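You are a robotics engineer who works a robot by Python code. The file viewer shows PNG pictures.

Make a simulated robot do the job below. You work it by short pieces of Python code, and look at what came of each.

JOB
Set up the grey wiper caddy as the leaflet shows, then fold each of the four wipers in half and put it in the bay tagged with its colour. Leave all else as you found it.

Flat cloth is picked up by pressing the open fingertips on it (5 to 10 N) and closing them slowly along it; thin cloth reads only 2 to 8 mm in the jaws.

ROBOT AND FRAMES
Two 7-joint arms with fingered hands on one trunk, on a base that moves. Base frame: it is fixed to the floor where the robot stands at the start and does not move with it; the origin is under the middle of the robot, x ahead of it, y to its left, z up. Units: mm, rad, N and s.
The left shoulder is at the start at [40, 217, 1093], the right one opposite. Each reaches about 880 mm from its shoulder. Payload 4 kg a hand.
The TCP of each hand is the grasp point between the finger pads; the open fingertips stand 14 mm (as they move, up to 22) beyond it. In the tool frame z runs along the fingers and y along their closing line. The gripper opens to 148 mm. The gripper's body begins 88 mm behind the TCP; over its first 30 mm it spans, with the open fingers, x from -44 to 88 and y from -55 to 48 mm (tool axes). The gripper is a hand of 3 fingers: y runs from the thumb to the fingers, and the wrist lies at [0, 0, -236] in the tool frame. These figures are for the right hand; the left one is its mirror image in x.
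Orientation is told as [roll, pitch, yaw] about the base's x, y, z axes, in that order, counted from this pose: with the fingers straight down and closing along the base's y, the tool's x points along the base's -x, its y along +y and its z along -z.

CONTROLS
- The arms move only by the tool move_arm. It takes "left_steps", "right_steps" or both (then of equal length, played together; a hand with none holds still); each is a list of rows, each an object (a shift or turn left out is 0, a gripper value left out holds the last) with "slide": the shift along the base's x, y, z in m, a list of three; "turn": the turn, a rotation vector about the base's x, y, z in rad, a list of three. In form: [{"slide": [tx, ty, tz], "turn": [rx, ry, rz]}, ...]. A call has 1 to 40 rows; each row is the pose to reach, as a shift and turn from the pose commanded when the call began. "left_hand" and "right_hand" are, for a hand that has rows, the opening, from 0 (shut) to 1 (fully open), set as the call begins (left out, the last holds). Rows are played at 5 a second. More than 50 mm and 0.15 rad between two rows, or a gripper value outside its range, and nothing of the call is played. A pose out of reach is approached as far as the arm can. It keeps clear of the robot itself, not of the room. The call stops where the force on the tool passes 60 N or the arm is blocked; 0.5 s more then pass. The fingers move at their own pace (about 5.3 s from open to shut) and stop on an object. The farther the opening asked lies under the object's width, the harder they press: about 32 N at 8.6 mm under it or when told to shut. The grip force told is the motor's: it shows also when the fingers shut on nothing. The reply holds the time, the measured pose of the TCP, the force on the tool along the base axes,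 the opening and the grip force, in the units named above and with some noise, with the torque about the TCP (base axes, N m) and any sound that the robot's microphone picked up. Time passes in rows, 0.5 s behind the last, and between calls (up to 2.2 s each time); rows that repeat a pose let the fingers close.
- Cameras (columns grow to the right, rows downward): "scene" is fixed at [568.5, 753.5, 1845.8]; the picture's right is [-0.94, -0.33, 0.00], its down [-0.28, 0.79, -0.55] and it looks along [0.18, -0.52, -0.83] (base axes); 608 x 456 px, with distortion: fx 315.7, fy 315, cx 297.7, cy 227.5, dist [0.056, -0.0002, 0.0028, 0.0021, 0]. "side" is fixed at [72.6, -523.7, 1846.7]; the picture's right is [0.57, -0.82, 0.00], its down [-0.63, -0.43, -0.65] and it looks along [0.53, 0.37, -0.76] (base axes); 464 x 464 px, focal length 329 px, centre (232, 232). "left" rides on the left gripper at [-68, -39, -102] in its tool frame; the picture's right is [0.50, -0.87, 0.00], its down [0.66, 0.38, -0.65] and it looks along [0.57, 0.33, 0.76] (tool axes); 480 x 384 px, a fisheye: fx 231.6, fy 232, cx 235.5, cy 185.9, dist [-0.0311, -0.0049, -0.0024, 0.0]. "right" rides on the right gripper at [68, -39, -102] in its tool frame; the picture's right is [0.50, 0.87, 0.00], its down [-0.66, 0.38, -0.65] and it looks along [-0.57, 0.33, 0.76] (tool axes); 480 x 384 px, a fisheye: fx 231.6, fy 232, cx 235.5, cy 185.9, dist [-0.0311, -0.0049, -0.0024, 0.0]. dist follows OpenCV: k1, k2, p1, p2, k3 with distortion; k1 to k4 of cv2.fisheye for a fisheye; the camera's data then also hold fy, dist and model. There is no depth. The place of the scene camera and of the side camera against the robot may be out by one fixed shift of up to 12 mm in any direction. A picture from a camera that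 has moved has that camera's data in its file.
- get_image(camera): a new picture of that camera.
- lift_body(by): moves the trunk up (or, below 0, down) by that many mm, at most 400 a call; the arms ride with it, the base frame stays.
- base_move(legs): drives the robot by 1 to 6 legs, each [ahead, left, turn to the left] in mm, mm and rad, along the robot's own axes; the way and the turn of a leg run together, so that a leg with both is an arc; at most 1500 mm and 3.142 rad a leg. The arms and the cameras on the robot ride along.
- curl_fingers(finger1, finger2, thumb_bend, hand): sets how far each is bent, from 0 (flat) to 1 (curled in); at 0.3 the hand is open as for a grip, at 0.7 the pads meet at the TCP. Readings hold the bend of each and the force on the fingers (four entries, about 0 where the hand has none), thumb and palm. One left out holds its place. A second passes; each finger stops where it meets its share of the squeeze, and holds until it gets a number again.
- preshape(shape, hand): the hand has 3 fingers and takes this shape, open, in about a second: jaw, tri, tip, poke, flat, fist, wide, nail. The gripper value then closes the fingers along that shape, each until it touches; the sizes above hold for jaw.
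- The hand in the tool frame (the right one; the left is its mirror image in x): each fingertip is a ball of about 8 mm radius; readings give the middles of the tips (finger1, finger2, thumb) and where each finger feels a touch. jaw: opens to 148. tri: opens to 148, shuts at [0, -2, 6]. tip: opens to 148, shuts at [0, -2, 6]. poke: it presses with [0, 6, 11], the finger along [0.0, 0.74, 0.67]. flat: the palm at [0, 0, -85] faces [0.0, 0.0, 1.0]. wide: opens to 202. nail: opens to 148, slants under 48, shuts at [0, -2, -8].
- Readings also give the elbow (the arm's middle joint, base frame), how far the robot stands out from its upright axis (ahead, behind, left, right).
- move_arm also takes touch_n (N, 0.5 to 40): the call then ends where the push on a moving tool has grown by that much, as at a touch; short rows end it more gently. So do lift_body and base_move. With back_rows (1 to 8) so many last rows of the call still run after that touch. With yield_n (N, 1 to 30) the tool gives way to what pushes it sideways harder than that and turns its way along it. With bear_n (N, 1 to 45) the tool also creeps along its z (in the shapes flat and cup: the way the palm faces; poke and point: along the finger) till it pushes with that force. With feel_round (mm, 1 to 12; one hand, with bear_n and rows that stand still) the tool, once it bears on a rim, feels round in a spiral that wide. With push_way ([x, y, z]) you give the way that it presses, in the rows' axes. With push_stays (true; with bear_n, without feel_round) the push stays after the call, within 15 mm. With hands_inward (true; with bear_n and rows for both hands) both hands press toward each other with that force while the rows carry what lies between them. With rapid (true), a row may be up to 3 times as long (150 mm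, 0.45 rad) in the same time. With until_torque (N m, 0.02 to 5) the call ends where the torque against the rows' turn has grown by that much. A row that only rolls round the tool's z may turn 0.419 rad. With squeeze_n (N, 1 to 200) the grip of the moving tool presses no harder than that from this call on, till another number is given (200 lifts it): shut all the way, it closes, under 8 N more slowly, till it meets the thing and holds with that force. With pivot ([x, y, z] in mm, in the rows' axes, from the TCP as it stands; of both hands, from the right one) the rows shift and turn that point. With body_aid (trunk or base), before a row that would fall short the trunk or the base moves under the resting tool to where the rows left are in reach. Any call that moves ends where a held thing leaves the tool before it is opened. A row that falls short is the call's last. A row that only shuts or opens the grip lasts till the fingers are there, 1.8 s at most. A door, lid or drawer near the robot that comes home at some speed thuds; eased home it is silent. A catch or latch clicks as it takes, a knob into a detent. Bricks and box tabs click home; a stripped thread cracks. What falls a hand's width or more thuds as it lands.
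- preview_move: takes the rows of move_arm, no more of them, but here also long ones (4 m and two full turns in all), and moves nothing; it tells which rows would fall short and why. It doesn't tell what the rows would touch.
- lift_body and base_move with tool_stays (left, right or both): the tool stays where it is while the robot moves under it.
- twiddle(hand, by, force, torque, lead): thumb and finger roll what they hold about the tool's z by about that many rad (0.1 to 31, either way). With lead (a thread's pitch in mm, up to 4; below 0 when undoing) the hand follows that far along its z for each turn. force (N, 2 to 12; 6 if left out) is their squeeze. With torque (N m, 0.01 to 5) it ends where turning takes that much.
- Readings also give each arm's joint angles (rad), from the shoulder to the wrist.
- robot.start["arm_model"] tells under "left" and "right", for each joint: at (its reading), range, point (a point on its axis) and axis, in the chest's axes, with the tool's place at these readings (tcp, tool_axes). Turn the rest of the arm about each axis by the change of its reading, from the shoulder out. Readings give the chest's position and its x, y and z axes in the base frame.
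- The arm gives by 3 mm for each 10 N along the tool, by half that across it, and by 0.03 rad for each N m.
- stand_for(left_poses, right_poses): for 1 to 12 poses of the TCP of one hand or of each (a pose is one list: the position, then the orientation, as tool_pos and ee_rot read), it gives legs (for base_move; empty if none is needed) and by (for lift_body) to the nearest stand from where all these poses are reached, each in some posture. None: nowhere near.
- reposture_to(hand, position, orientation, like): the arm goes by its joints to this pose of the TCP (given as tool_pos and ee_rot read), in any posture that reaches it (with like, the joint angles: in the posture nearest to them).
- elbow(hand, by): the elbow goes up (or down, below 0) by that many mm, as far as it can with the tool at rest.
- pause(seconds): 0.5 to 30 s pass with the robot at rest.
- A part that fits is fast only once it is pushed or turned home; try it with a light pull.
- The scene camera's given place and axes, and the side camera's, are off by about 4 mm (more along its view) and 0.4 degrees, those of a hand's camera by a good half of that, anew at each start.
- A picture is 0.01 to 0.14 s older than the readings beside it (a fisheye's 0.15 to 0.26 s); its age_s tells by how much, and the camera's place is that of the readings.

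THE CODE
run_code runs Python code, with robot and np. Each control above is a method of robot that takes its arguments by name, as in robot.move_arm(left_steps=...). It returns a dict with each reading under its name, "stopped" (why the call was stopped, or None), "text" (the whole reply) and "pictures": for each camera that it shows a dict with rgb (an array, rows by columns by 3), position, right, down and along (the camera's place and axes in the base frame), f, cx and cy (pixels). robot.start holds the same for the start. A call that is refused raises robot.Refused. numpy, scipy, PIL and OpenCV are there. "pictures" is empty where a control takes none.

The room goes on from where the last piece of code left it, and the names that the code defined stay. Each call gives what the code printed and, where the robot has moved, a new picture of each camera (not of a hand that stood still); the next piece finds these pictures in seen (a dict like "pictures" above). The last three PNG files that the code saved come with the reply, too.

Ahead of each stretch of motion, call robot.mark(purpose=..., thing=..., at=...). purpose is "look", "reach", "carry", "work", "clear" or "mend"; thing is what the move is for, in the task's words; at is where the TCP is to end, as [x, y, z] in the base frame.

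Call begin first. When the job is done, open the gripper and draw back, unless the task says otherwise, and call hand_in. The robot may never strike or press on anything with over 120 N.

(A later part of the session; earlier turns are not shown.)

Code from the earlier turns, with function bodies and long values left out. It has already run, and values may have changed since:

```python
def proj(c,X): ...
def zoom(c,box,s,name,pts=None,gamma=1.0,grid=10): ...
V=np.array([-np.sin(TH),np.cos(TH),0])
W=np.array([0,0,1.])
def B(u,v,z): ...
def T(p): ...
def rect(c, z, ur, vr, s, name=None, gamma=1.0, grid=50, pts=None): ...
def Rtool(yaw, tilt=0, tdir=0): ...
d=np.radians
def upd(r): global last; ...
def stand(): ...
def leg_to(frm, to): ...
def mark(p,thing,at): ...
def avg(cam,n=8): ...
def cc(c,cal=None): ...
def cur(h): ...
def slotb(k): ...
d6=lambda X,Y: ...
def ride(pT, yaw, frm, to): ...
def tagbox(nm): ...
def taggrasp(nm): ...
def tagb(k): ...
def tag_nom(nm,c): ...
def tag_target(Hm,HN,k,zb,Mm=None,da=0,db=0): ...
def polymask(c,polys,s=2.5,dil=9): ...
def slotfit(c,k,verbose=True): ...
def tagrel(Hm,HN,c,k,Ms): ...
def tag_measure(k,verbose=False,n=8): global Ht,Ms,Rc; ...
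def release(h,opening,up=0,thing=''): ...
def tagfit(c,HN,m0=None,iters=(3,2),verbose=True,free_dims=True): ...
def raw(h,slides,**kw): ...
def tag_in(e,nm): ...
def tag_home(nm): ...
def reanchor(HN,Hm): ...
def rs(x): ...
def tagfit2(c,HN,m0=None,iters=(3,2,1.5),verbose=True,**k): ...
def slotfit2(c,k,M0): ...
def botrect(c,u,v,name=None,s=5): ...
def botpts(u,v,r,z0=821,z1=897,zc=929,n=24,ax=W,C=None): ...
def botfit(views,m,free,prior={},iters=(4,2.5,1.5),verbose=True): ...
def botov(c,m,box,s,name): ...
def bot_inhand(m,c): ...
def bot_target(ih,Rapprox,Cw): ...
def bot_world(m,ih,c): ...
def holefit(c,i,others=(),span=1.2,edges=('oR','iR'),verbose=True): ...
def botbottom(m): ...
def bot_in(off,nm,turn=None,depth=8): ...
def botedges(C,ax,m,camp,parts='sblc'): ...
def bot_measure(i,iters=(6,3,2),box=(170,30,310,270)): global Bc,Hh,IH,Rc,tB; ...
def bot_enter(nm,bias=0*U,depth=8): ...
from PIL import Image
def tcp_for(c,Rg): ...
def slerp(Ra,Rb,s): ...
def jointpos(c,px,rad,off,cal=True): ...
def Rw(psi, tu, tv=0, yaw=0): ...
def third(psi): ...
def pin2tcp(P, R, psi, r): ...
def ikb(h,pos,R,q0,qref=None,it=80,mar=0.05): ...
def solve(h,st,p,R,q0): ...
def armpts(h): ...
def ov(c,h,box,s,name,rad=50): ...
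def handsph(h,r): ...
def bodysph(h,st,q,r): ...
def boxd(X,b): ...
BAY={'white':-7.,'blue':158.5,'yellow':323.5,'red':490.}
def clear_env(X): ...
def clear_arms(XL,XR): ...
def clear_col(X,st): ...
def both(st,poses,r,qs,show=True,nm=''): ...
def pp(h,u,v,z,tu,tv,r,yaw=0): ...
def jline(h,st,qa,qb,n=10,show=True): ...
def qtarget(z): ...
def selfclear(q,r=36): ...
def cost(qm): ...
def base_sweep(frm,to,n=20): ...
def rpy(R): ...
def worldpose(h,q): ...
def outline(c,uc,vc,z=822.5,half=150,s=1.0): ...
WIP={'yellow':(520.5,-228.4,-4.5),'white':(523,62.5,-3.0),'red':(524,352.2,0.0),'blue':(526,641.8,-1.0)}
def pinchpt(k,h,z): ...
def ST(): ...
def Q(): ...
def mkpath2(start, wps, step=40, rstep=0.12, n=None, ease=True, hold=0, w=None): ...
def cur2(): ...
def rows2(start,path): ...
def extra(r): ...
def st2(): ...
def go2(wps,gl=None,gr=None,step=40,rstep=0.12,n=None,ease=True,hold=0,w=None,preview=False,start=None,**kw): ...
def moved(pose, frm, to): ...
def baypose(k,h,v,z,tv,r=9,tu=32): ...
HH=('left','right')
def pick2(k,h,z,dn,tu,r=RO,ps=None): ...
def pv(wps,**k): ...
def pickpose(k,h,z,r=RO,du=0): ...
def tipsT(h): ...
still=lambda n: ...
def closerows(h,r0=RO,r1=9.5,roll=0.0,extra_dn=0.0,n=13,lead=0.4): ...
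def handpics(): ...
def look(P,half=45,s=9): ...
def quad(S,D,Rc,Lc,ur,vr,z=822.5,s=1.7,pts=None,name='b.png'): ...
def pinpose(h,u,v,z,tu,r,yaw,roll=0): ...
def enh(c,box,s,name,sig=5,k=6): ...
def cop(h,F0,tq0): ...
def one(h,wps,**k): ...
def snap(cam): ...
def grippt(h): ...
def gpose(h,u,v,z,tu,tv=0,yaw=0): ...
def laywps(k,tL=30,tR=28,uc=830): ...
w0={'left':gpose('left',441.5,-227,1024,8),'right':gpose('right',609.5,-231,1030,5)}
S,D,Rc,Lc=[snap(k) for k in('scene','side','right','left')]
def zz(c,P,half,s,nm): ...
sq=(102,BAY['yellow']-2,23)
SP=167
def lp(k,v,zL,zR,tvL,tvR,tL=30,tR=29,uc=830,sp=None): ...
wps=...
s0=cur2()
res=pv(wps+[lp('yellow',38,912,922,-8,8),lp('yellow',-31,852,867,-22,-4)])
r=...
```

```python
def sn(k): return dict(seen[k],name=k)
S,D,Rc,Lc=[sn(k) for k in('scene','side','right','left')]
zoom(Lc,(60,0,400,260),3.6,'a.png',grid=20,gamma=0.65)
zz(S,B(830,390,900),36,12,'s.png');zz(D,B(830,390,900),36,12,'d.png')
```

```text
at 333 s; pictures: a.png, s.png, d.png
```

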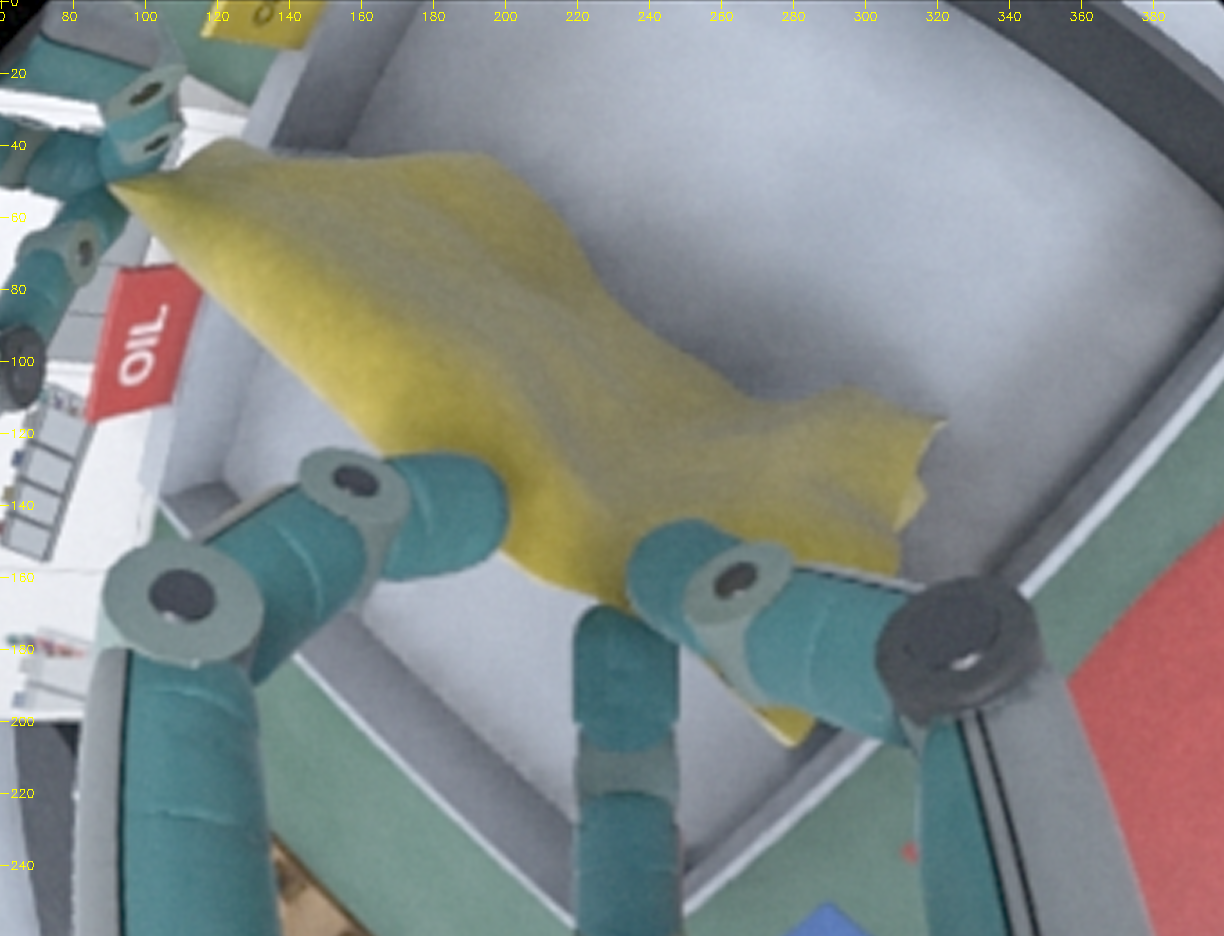

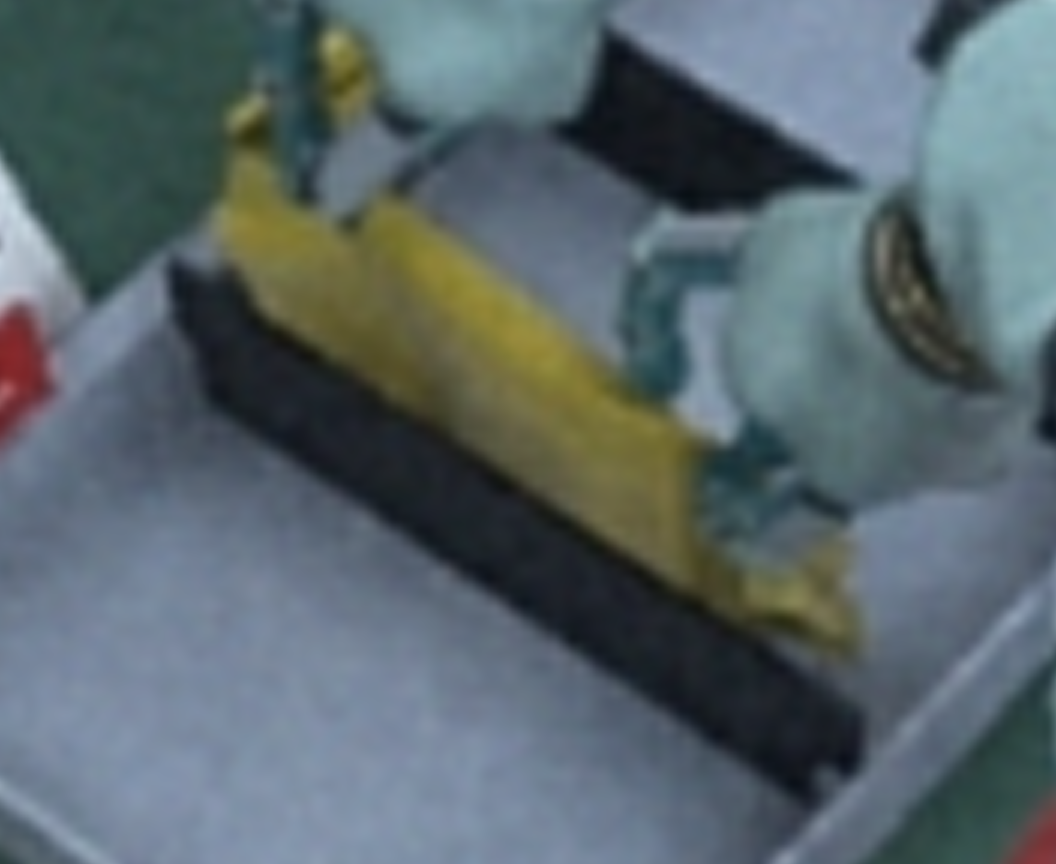

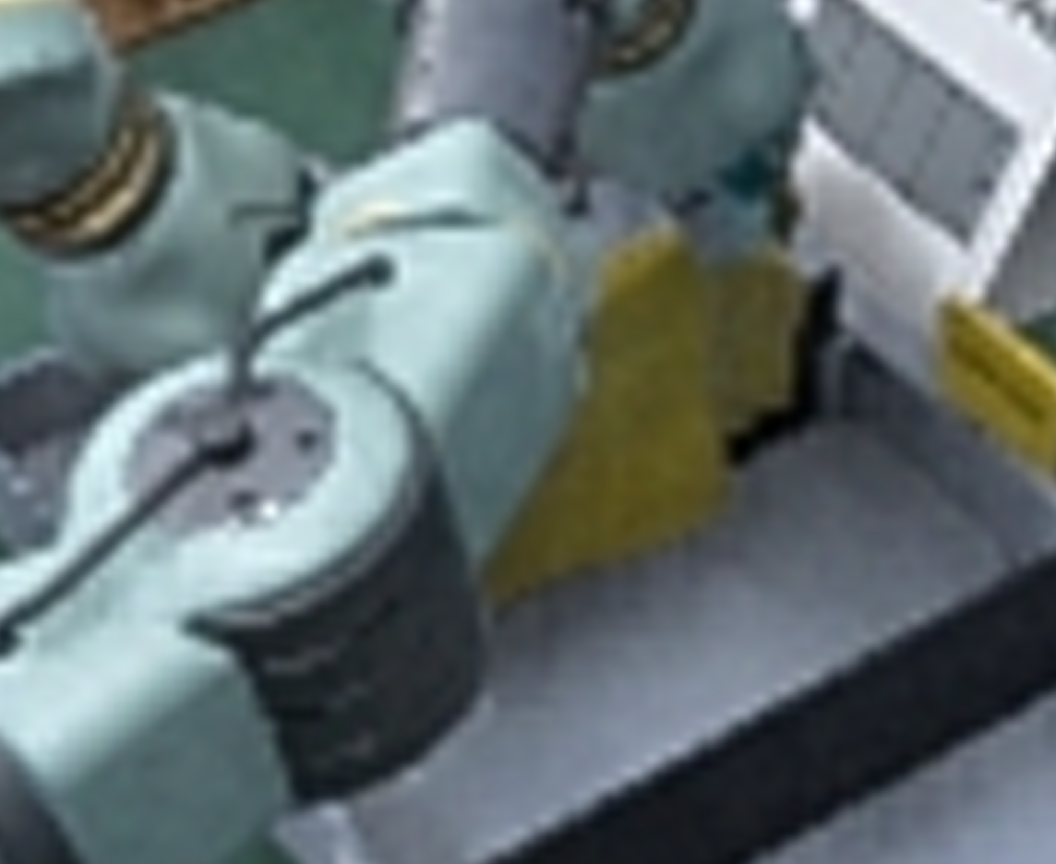

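```python
wps=[lp('yellow',63,946,953,0,13),lp('yellow',38,926,934,-6,9),lp('yellow',2,890,900,-14,2),lp('yellow',-31,852,867,-22,-4,uc=832)]
s0=cur2();path=mkpath2(s0,wps,step=20);qs=Q()
for i in (-3,-2,-1): qs=both(ST(),{h:path[h][i] for h in HH},9,qs)
mark('carry','yellow wiper',wps[-1]['right'][0])
r=go2(wps,step=20,hold=1,start=s0)
```

```text
left e 0 sw 602 [ 1.56 -0.27 -1.68  0.94 -2.01  1.06 -1.39] elb [ 418.  552. 1090.] ('front', np.float64(12.9)) col 201.3
    right e 0 sw 606 [ 1.68  0.48 -1.87  0.91 -2.13  1.33 -1.56] elb [ 586.  135. 1124.] ('div1', np.float64(18.1)) col 305.2
     arms (np.float64(41.1), 34, 40)
    left e 0 sw 603 [ 1.53 -0.28 -1.67  0.93 -2.01  1.02 -1.38] elb [ 418.  550. 1079.] ('front', np.float64(8.1)) col 195.0
    right e 0 sw 606 [ 1.67  0.49 -1.88  0.91 -2.14  1.32 -1.56] elb [ 586.  133. 1120.] ('div1', np.float64(7.4)) col 303.8
     arms (np.float64(42.1), 34, 40)
    left e 0 sw 604 [ 1.51 -0.28 -1.66  0.92 -2.01  1.01 -1.38] elb [ 418.  548. 1073.] ('front', np.float64(6.1)) col 192.0
    right e 0 sw 606 [ 1.66  0.49 -1.89  0.91 -2.15  1.32 -1.56] elb [ 586.  133. 1118.] ('div1', np.float64(2.5)) col 303.1
     arms (np.float64(42.5), 34, 40)
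left t 335.0 T [749.  293.9 858.8] zdir [ 0.5  -0.33 -0.8 ] ydir [ 0.43  0.9  -0.09] F [ 0.3  1.3 -0.4] tq [-0.2   0.11 -0.18] gap 20.4 gf 0.1 stop None
   q [ 1.51 -0.27 -1.64  0.97 -2.07  1.03 -1.34] elb [ 418.  558. 1073.] tips [[-27.2, 16.4, 6.0], [7.5, 6.4, 6.0], [0.4, -6.5, 4.8]] stand [104.1 321.7  22.9] chestz 1094.3
   ff [0.0, 0.0, 0.0, 0.1, 0.0, 0.1] meanF [-1.75, -2.99, 4.67]
right t 335.0 T [915.  292.4 875.9] zdir [ 0.48 -0.06 -0.87] ydir [ 0.44 -0.84  0.3 ] F [-1.6 -0.9 -2.3] tq [ 0.14 -0.41  0.13] gap 0.0 gf 14.5 stop None
   q [ 1.69  0.53 -1.9   1.   -2.17  1.33 -1.51] elb [ 588.  120. 1126.] tips [[2.8, 0.7, 5.2], [-7.6, 2.6, 7.9], [0.3, -8.7, 7.3]] stand [104.1 321.7  22.9] chestz 1094.3
   ff [0.0, 0.0, 0.0, 0.0, 0.1, 0.1] meanF [0.34, -0.64, 0.26]
at 335 s; pictures: scene, right, left, side
```

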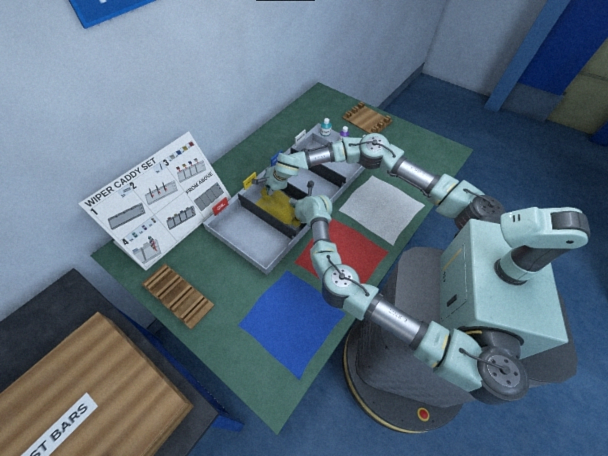

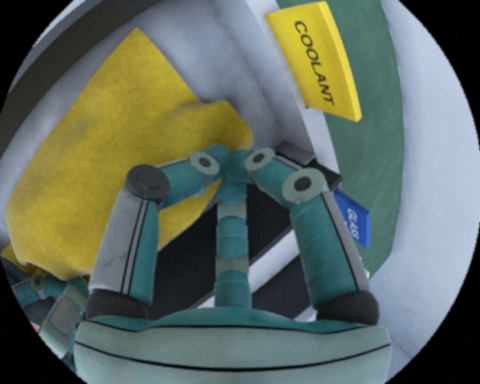

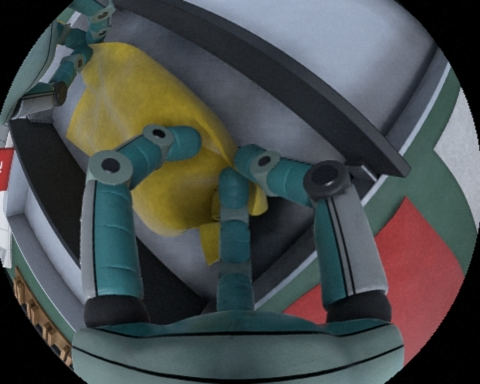

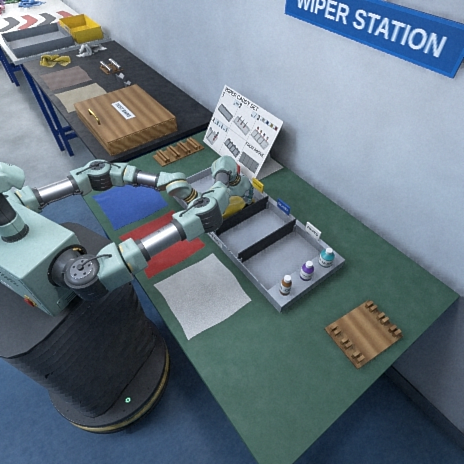

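```python
S,D,Rc,Lc=[avg(k,2) for k in('scene','side','right','left')]
zoom(Lc,(40,20,340,300),4,'a.png',grid=0,gamma=0.6)
quad(S,D,Rc,Lc,(670,1000),(200,450),z=828,s=2.0)
zz(S,B(830,330,850),32,14,'s.png')
```

```text
at 335 s; pictures: a.png, b.png, s.png
```

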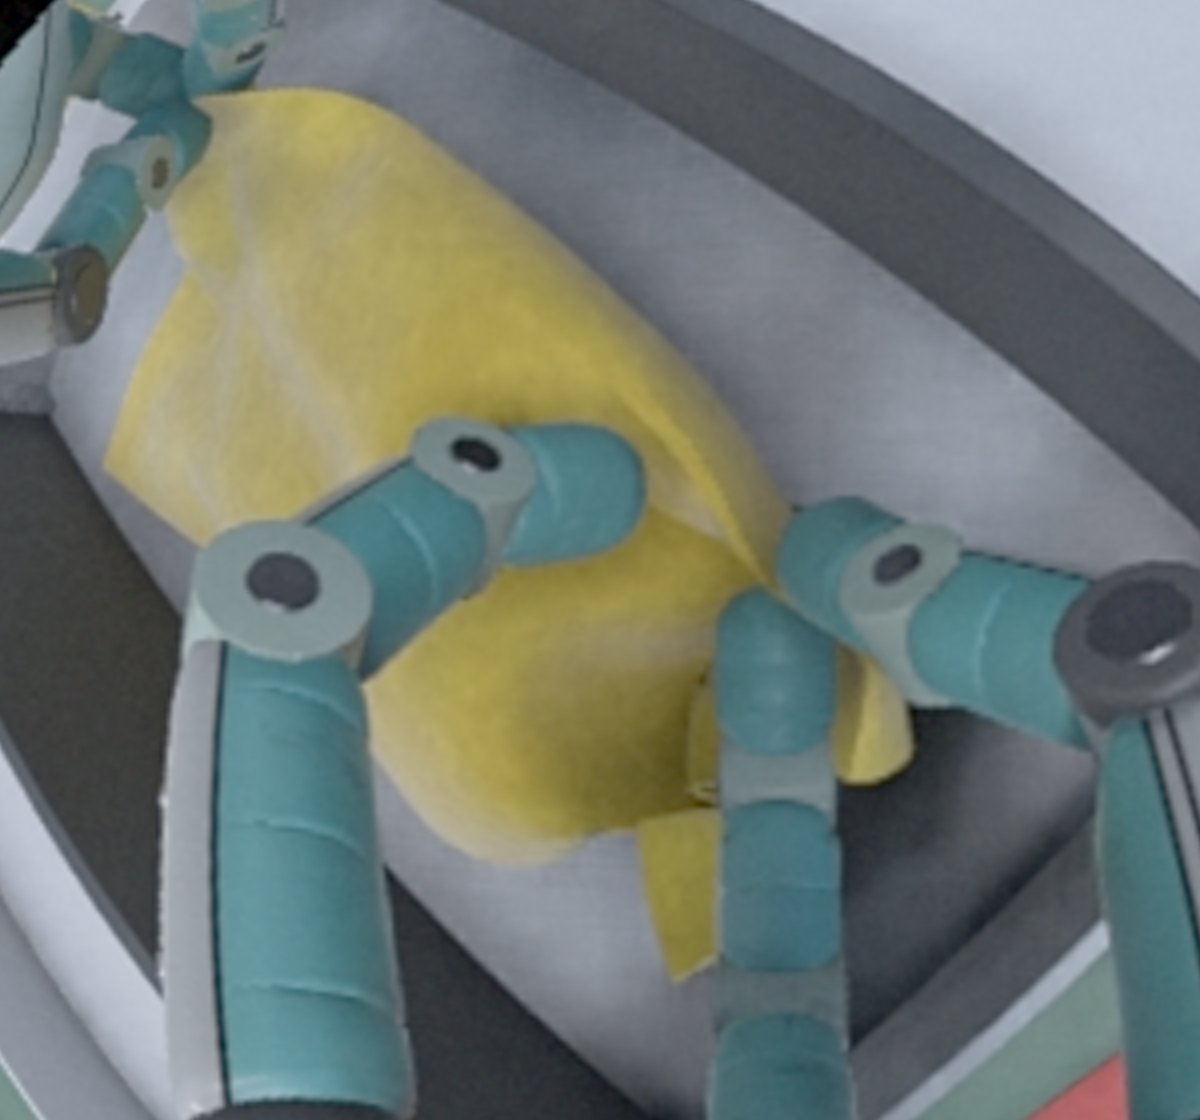

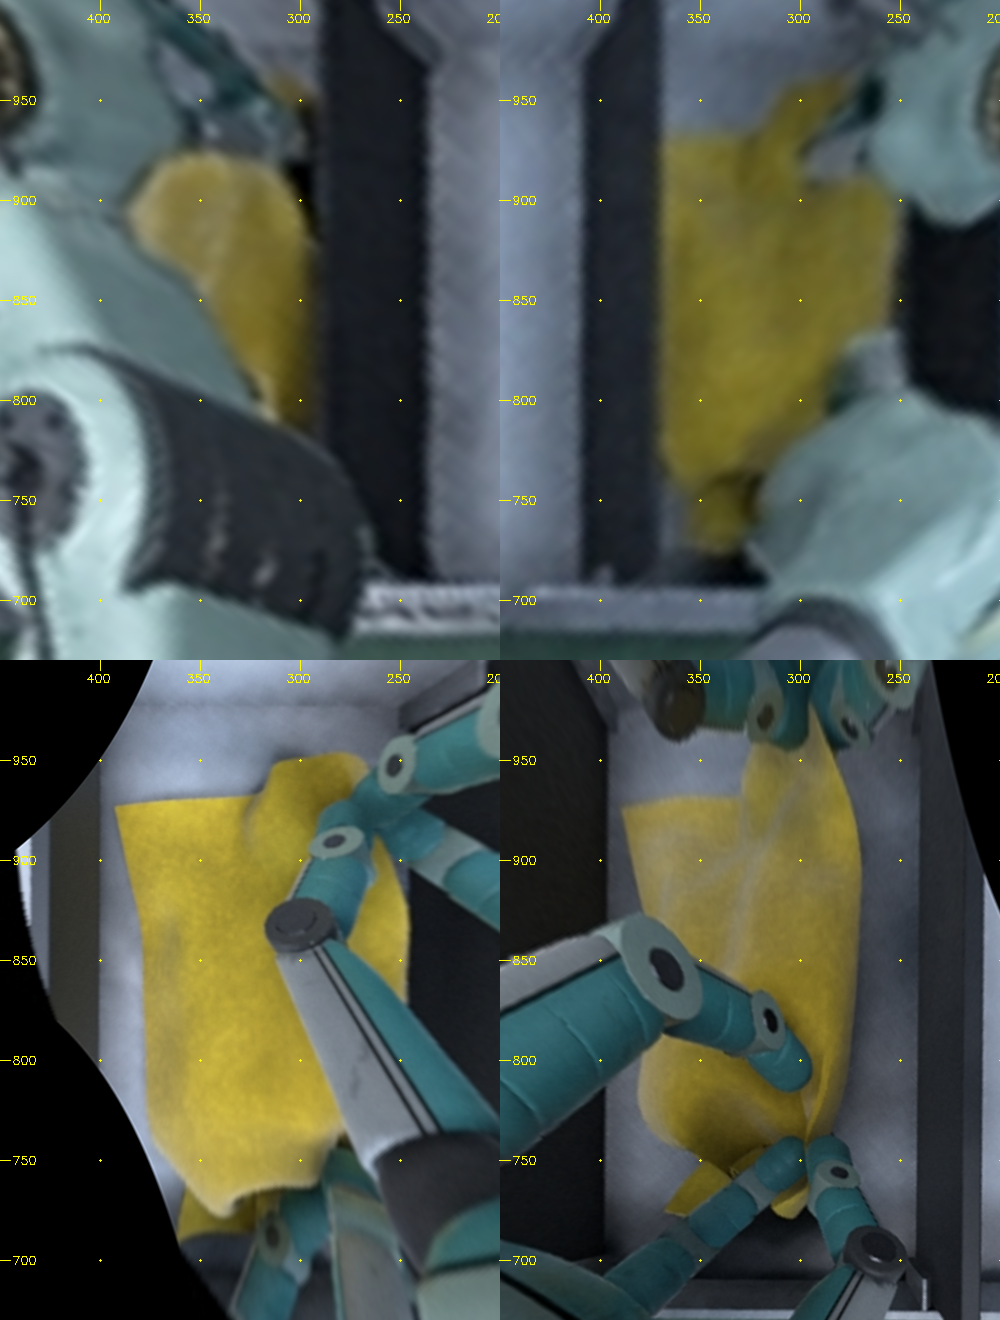

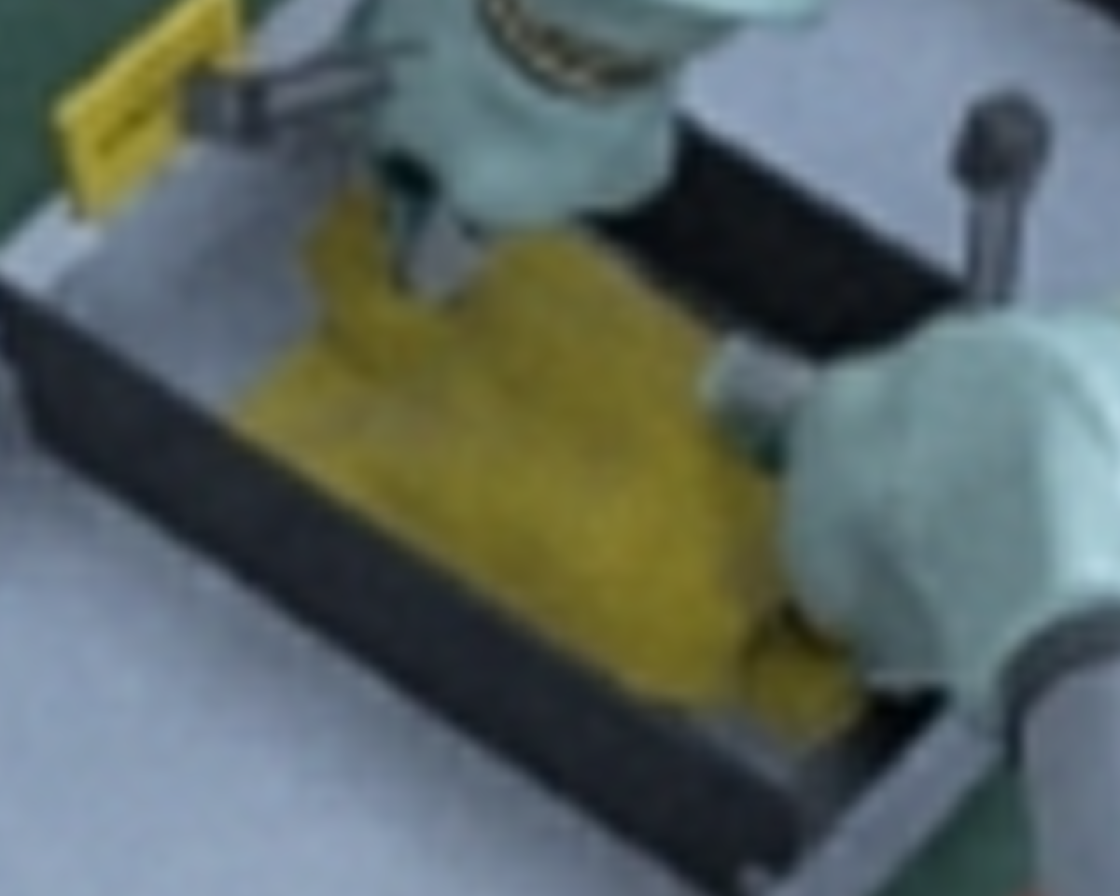

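```python
mark('clear','yellow wiper',cur('right')[0]+70*W)
zs=(2,6,12,24,42,60,72,76)
rowsL=[{'slide':[float(x)/1000 for x in z*W-0.10*z*V]} for z in zs]
rowsR=[{'slide':[float(x)/1000 for x in (z+2)*W-0.04*max(0,z-24)*V]} for z in zs]
r=upd(robot.move_arm(left_steps=rowsL,right_steps=rowsR,left_hand=28/148,right_hand=16/148));extra(r);st2()
S,D,Rc,Lc=[avg(k,2) for k in('scene','side','right','left')]
quad(S,D,Rc,Lc,(670,1000),(200,450),z=828,s=2.0)
zoom(Lc,(60,20,340,280),4,'a.png',grid=0,gamma=0.6)
zz(S,B(830,330,850),32,14,'s.png')
```

```text
left t 337.0 T [749.1 285.8 934.4] zdir [ 0.5  -0.33 -0.8 ] ydir [ 0.43  0.9  -0.09] F [-1.1  0.2 -1.8] tq [-0.14 -0.19 -0.05] gap 28.5 gf 0.2 stop None
   q [ 1.65 -0.28 -1.59  0.96 -1.99  1.13 -1.4 ] elb [ 418.  551. 1121.] tips [[-18.5, 10.4, 6.4], [18.7, 11.0, 6.1], [-0.7, -21.9, 5.3]] stand [104.1 321.7  22.9] chestz 1094.3
   ff [0.0, 0.0, 0.1, 0.1, 0.1, 0.0] meanF [-1.75, -2.99, 4.67]
right t 337.0 T [914.9 290.2 953.7] zdir [ 0.48 -0.06 -0.87] ydir [ 0.44 -0.85  0.3 ] F [-0.4 -0.  -1.6] tq [ 0.01 -0.18  0.03] gap 16.3 gf 0.1 stop None
   q [ 1.83  0.52 -1.92  0.98 -2.12  1.45 -1.64] elb [ 582.  121. 1169.] tips [[14.0, 8.1, 6.1], [-13.6, 7.5, 6.1], [-0.1, -16.5, 6.2]] stand [104.1 321.7  22.9] chestz 1094.3
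   ff [0.0, 0.0, 0.0, 0.0, 0.1, 0.0] meanF [0.34, -0.64, 0.26]
at 337 s; pictures: scene, right, left, side, b.png, a.png, s.png
```

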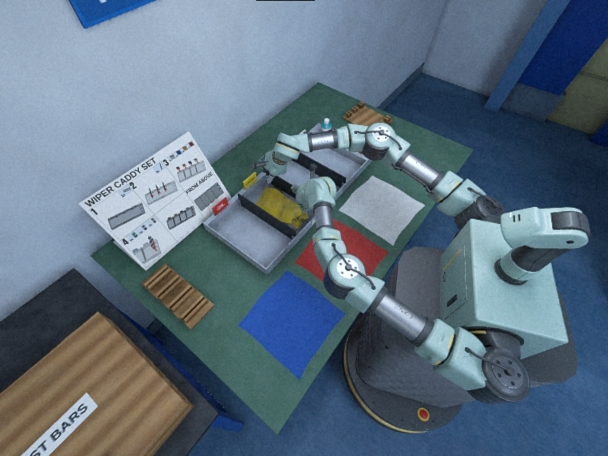

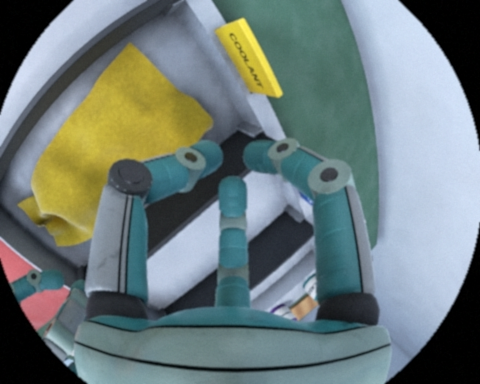

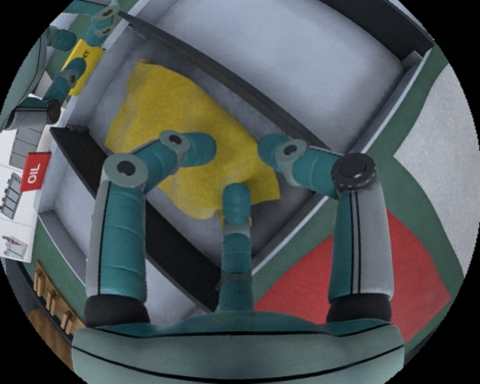

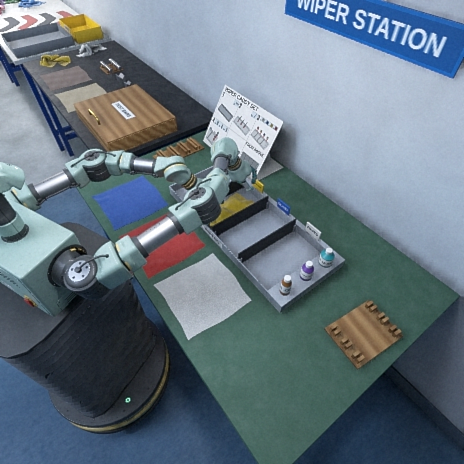

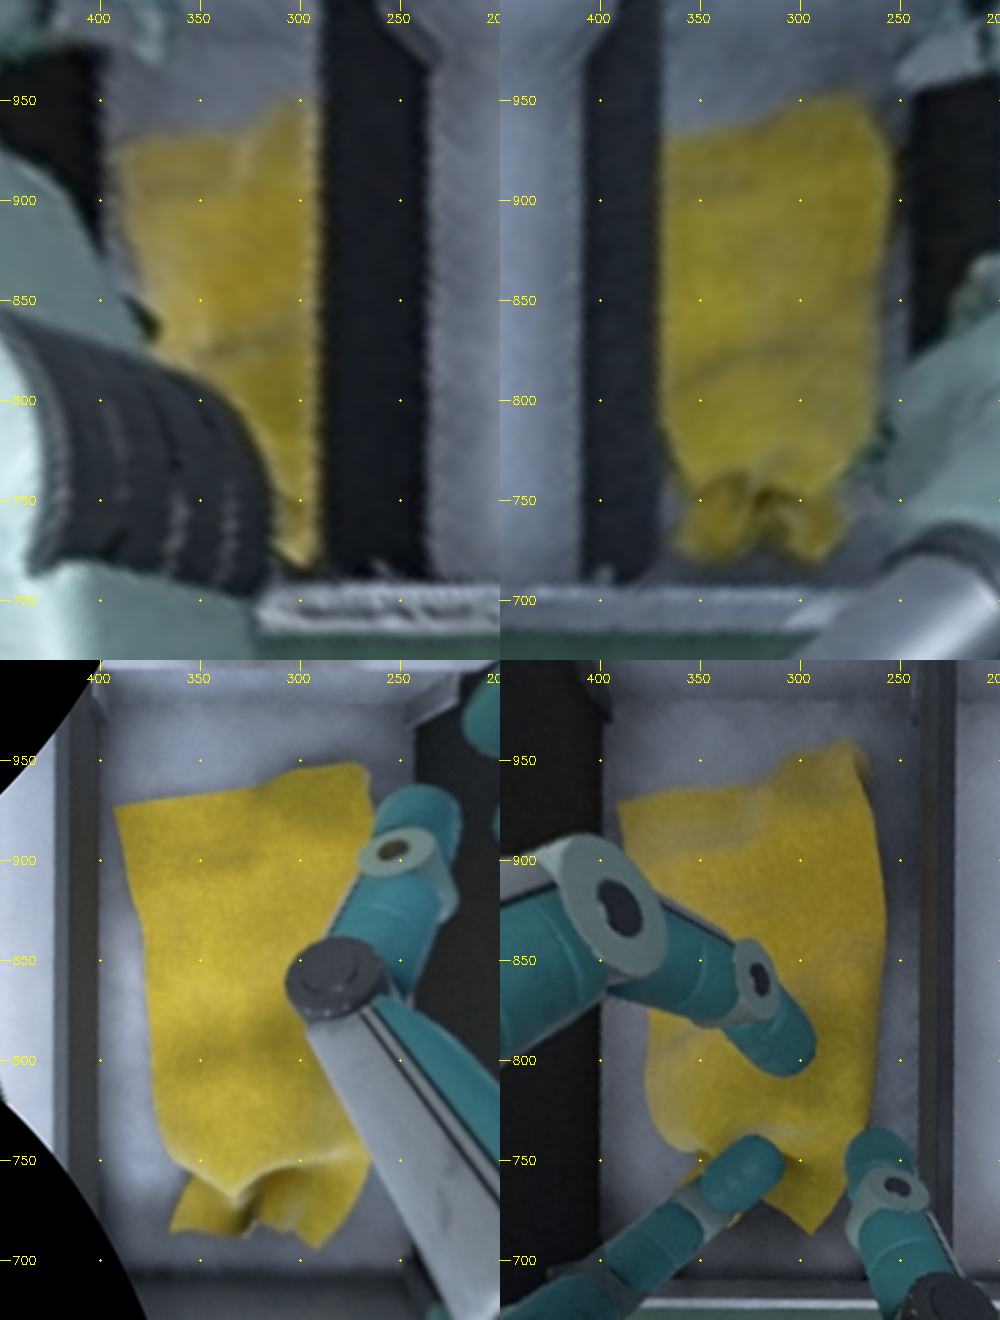

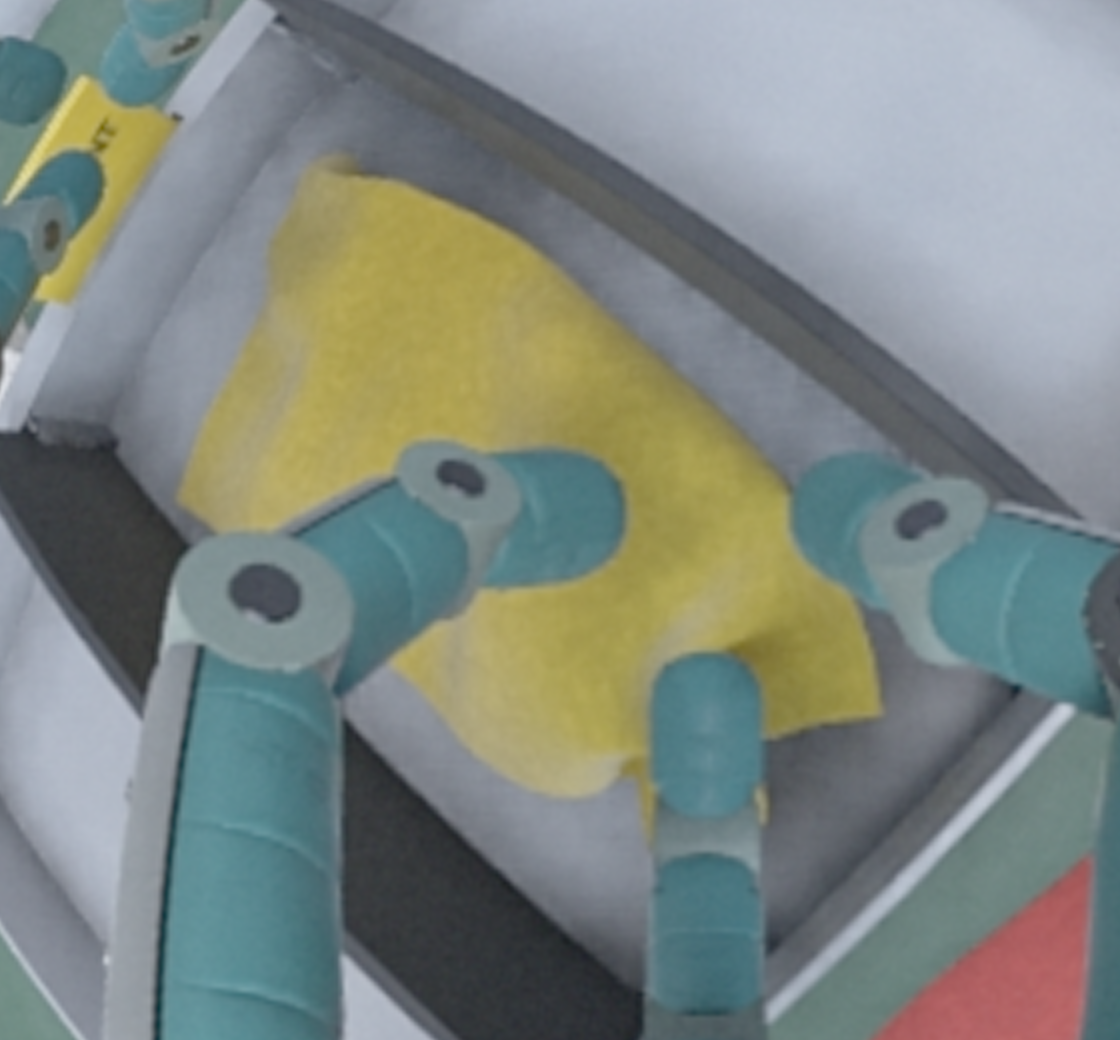

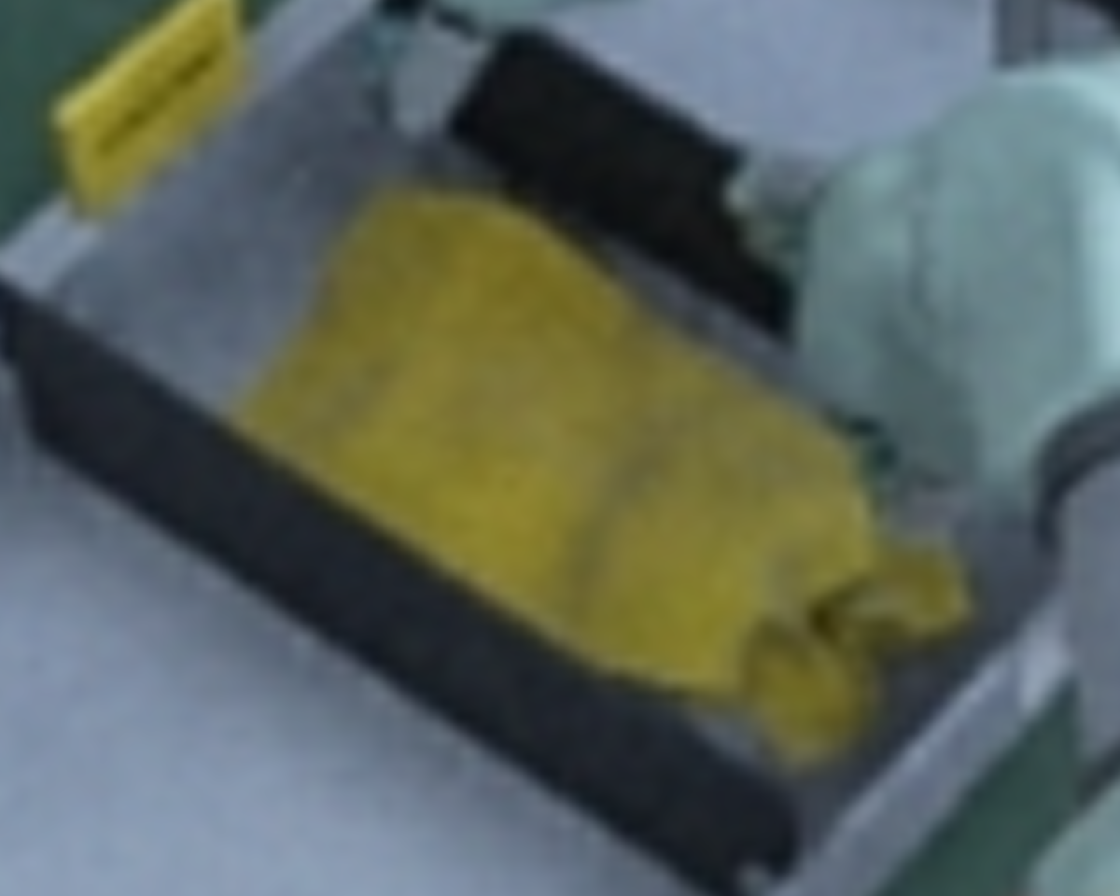

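```python
PS2={'right':180,'left':-60};AF={'right':2,'left':1}   # index of the pushing tip (on the +v side)
def adir(h): return Rtool(d(PS2[h])).T@V
for h in HH: print(h,adir(h).round(2))
def R2(h,tu,tv=0,yaw=0): return Rw(PS2[h],tu,tv,yaw)
RHO=-5.7
def apose(h,u,v,z,r=20,yaw=0,tu=1.0):
    R=R2(h,tu,RHO,yaw);return B(u,v,z)-R@(adir(h)*r+[0,0,6.1]),R
def g2(h,u,v,z,tu,tv=0,yaw=0):
    R=R2(h,tu,tv,yaw);return B(u,v,z)-R@(adir(h)*2+[0,0,6.1]),R
def wpt(k,s,t):
    u,v,yw=WIP[k];a=d(yw);return u+s*np.cos(a)-t*np.sin(a),v+s*np.sin(a)+t*np.cos(a)
SN={'left':-102,'right':103}
def apick(k,z,t=23.5): return {h:apose(h,*wpt(k,SN[h],t),z,yaw=WIP[k][2]) for h in HH}
print(T(R2('left',0,RHO)[:,2]))
def lp2(k,v,z,tvL,tvR,tL=25,tR=32,uc=830,sp=203):
    vb=BAY[k];return {'left':g2('left',uc-sp/2,vb+v,z,tL,tvL),'right':g2('right',uc+sp/2,vb+v,z,tR,tvR)}
s0=cur2()
w1={'left':g2('left',560,330,935,14,-10),'right':g2('right',755,330,950,16,-5)}
wps=[w1,apick('red',860),apick('red',828),apick('red',828,0),{h:g2(h,*wpt('red',SN[h],0),1000,5,0) for h in HH}]
print(pv(wps))
qs=Q()
for w in wps[2:]: qs=both(ST(),w,20,qs)
sq=(104,BAY['red']-2,23,1094)
for tL,tR in ((25,32),(27,33)):
    w=[lp2('red',50,1000,0,13,tL,tR),lp2('red',68,945,0,13,tL,tR),lp2('red',-40,864,-16,2,tL,tR)]
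    q2=qs
    for x in w: q2=both(sq,x,9,q2)
    print(pv([{h:moved(x[h],stand(),sq) for h in HH} for x in w]))
```

```text
left [0.87 0.5  0.  ]
right [-0. -1.  0.]
[ 0.  -0.1 -1. ]
(18, ['every row is in reach'])
    left e 0 sw 399 [ 1.73 -0.01 -1.81  2.03 -1.95  1.4  -1.4 ] elb [ 397.  647. 1148.] ('front', np.float64(207.2)) col 23.7
    right e 0 sw 471 [ 1.67  0.56 -1.81  1.72 -2.08  1.78 -0.58] elb [ 585.  108. 1123.] ('front', np.float64(7.5)) col 213.7
     arms (np.float64(94.8), 26, 26)
    left e 0 sw 408 [ 1.73 -0.07 -1.8   1.99 -1.94  1.41 -1.38] elb [ 404.  625. 1146.] ('front', np.float64(207.2)) col 14.6
    right e 0 sw 459 [ 1.68  0.62 -1.82  1.77 -2.09  1.77 -0.59] elb [ 582.   85. 1124.] ('front', np.float64(7.5)) col 207.8
     arms (np.float64(94.8), 26, 26)
    left e 0 sw 422 [ 2.09 -0.02 -1.57  1.93 -1.67  1.66 -1.59] elb [ 358.  624. 1277.] ('div2', np.float64(269.7)) col 56.1
    right e 0 sw 464 [ 1.99  0.62 -1.72  1.75 -1.95  1.96 -0.71] elb [ 560.   75. 1220.] ('div2', np.float64(120.0)) col 219.9
     arms (np.float64(95.4), 26, 26)
    left e 0 sw 611 [ 1.93 -0.3  -1.79  0.86 -1.83  1.47 -2.27] elb [ 400.  701. 1208.] ('front', np.float64(127.0)) col 276.2
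    right e 0 sw 621 [ 1.75  0.41 -1.63  0.75 -2.09  1.37 -1.11] elb [ 581.  328. 1158.] ('tagred', np.float64(98.1)) col 324.5
     arms (np.float64(48.1), 34, 37)
    left e 0 sw 597 [ 1.84 -0.24 -1.82  0.98 -1.89  1.37 -2.16] elb [ 407.  728. 1181.] ('left', np.float64(71.3)) col 257.9
    right e 0 sw 620 [ 1.66  0.39 -1.62  0.76 -2.12  1.28 -1.03] elb [ 584.  337. 1127.] ('tagred', np.float64(58.2)) col 304.3
     arms (np.float64(55.8), 29, 40)
    left e 0 sw 607 [ 1.6  -0.35 -1.73  0.89 -1.92  1.14 -1.97] elb [ 418.  692. 1103.] ('front', np.float64(3.3)) col 197.4
    right e 0 sw 599 [ 1.59  0.58 -1.73  0.96 -2.23  1.24 -1.  ] elb [ 585.  268. 1097.] ('div2', np.float64(5.2)) col 305.0
     arms (np.float64(56.5), 34, 39)
(16, ['every row is in reach'])
    left e 0 sw 603 [ 1.93 -0.28 -1.78  0.93 -1.86  1.43 -2.2 ] elb [ 399.  711. 1210.] ('front', np.float64(126.8)) col 276.4
    right e 0 sw 618 [ 1.75  0.43 -1.63  0.79 -2.12  1.36 -1.08] elb [ 581.  323. 1157.] ('tagred', np.float64(97.9)) col 324.0
     arms (np.float64(50.1), 34, 37)
    left e 0 sw 590 [ 1.84 -0.22 -1.82  1.04 -1.93  1.34 -2.09] elb [ 406.  735. 1183.] ('left', np.float64(71.0)) col 257.2
    right e 0 sw 617 [ 1.66  0.4  -1.62  0.8  -2.15  1.27 -0.99] elb [ 585.  333. 1127.] ('tagred', np.float64(58.3)) col 303.8
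     arms (np.float64(55.6), 29, 40)
    left e 0 sw 600 [ 1.6  -0.33 -1.74  0.95 -1.97  1.11 -1.89] elb [ 418.  699. 1103.] ('front', np.float64(2.1)) col 196.5
    right e 0 sw 596 [ 1.58  0.59 -1.73  0.99 -2.25  1.23 -0.96] elb [ 585.  265. 1096.] ('div2', np.float64(5.2)) col 304.4
     arms (np.float64(57.0), 34, 39)
(16, ['every row is in reach'])
at 337 s; pictures: scene, side
```

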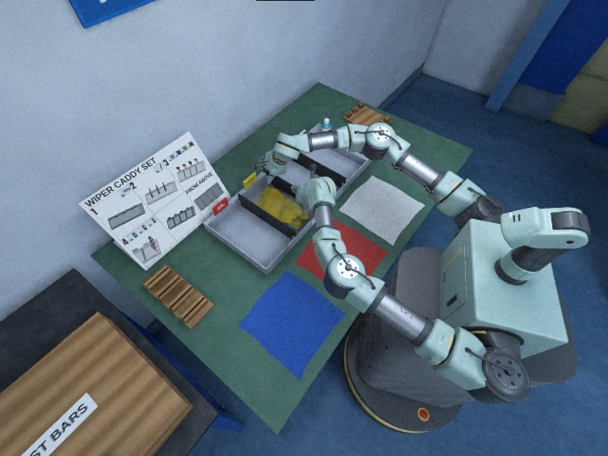

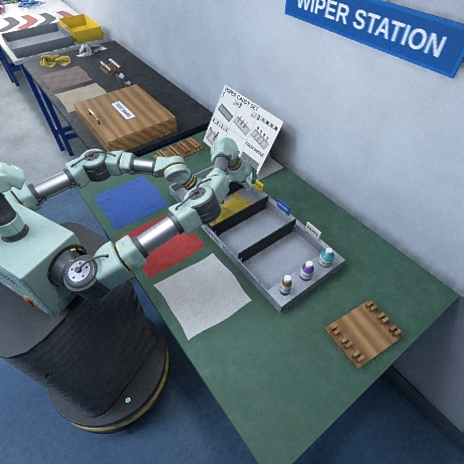

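```python
wa={'left':g2('left',600,320,935,16,-14),'right':g2('right',820,312,948,20,-5)}
wb={'left':apick('red',880)['left'],'right':g2('right',722,335,935,6,-5)}
mark('reach','red wiper',apick('red',831)['right'][0])
r=go2([wa,wb],gl=24/148,gr=24/148,step=38,hold=2)
Rc=avg('right',6);S=avg('scene',6);D=avg('side',6)
zoom(Rc,(100,0,380,250),4.4,'a.png',grid=0,gamma=0.8)
o=[rect(cc(c),828,(670,1000),(200,450),2.0,None) for c in (Rc,S,D)];Image.fromarray(np.hstack(o)).save('b.png')
```

```text
left t 340.7 T [421.6 356.5 888.8] zdir [ 0.02 -0.1  -0.99] ydir [ 0.86  0.5  -0.04] F [ 0.9 -0.9 -0.3] tq [0.14 0.18 0.  ] gap 24.1 gf 0.0 stop None
   q [ 1.82  0.01 -1.7   2.05 -1.85  1.48 -1.43] elb [ 390.  653. 1182.] tips [[-16.8, 9.8, 5.9], [16.8, 9.9, 6.0], [-0.4, -19.7, 6.1]] stand [104.1 321.7  22.9] chestz 1093.9
   ff [0.1, 0.0, 0.0, 0.0, 0.0, 0.0] meanF [0.5, -0.76, -0.52]
right t 340.7 T [721.9 333.5 941.6] zdir [ 0.11 -0.09 -0.99] ydir [-0.01 -1.    0.09] F [-0.7 -0.3 -0.3] tq [ 0.07 -0.11  0.02] gap 24.1 gf 0.0 stop None
   q [ 1.89  0.58 -1.85  1.48 -2.03  1.89 -0.92] elb [ 575.   97. 1189.] tips [[17.2, 10.9, 6.5], [-16.4, 9.9, 6.1], [-0.1, -19.7, 6.0]] stand [104.1 321.7  22.9] chestz 1093.9
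   ff [0.1, 0.0, 0.1, 0.0, 0.1, 0.1] meanF [-0.83, -0.15, -0.74]
at 341 s; pictures: scene, right, left, side, a.png, b.png
```

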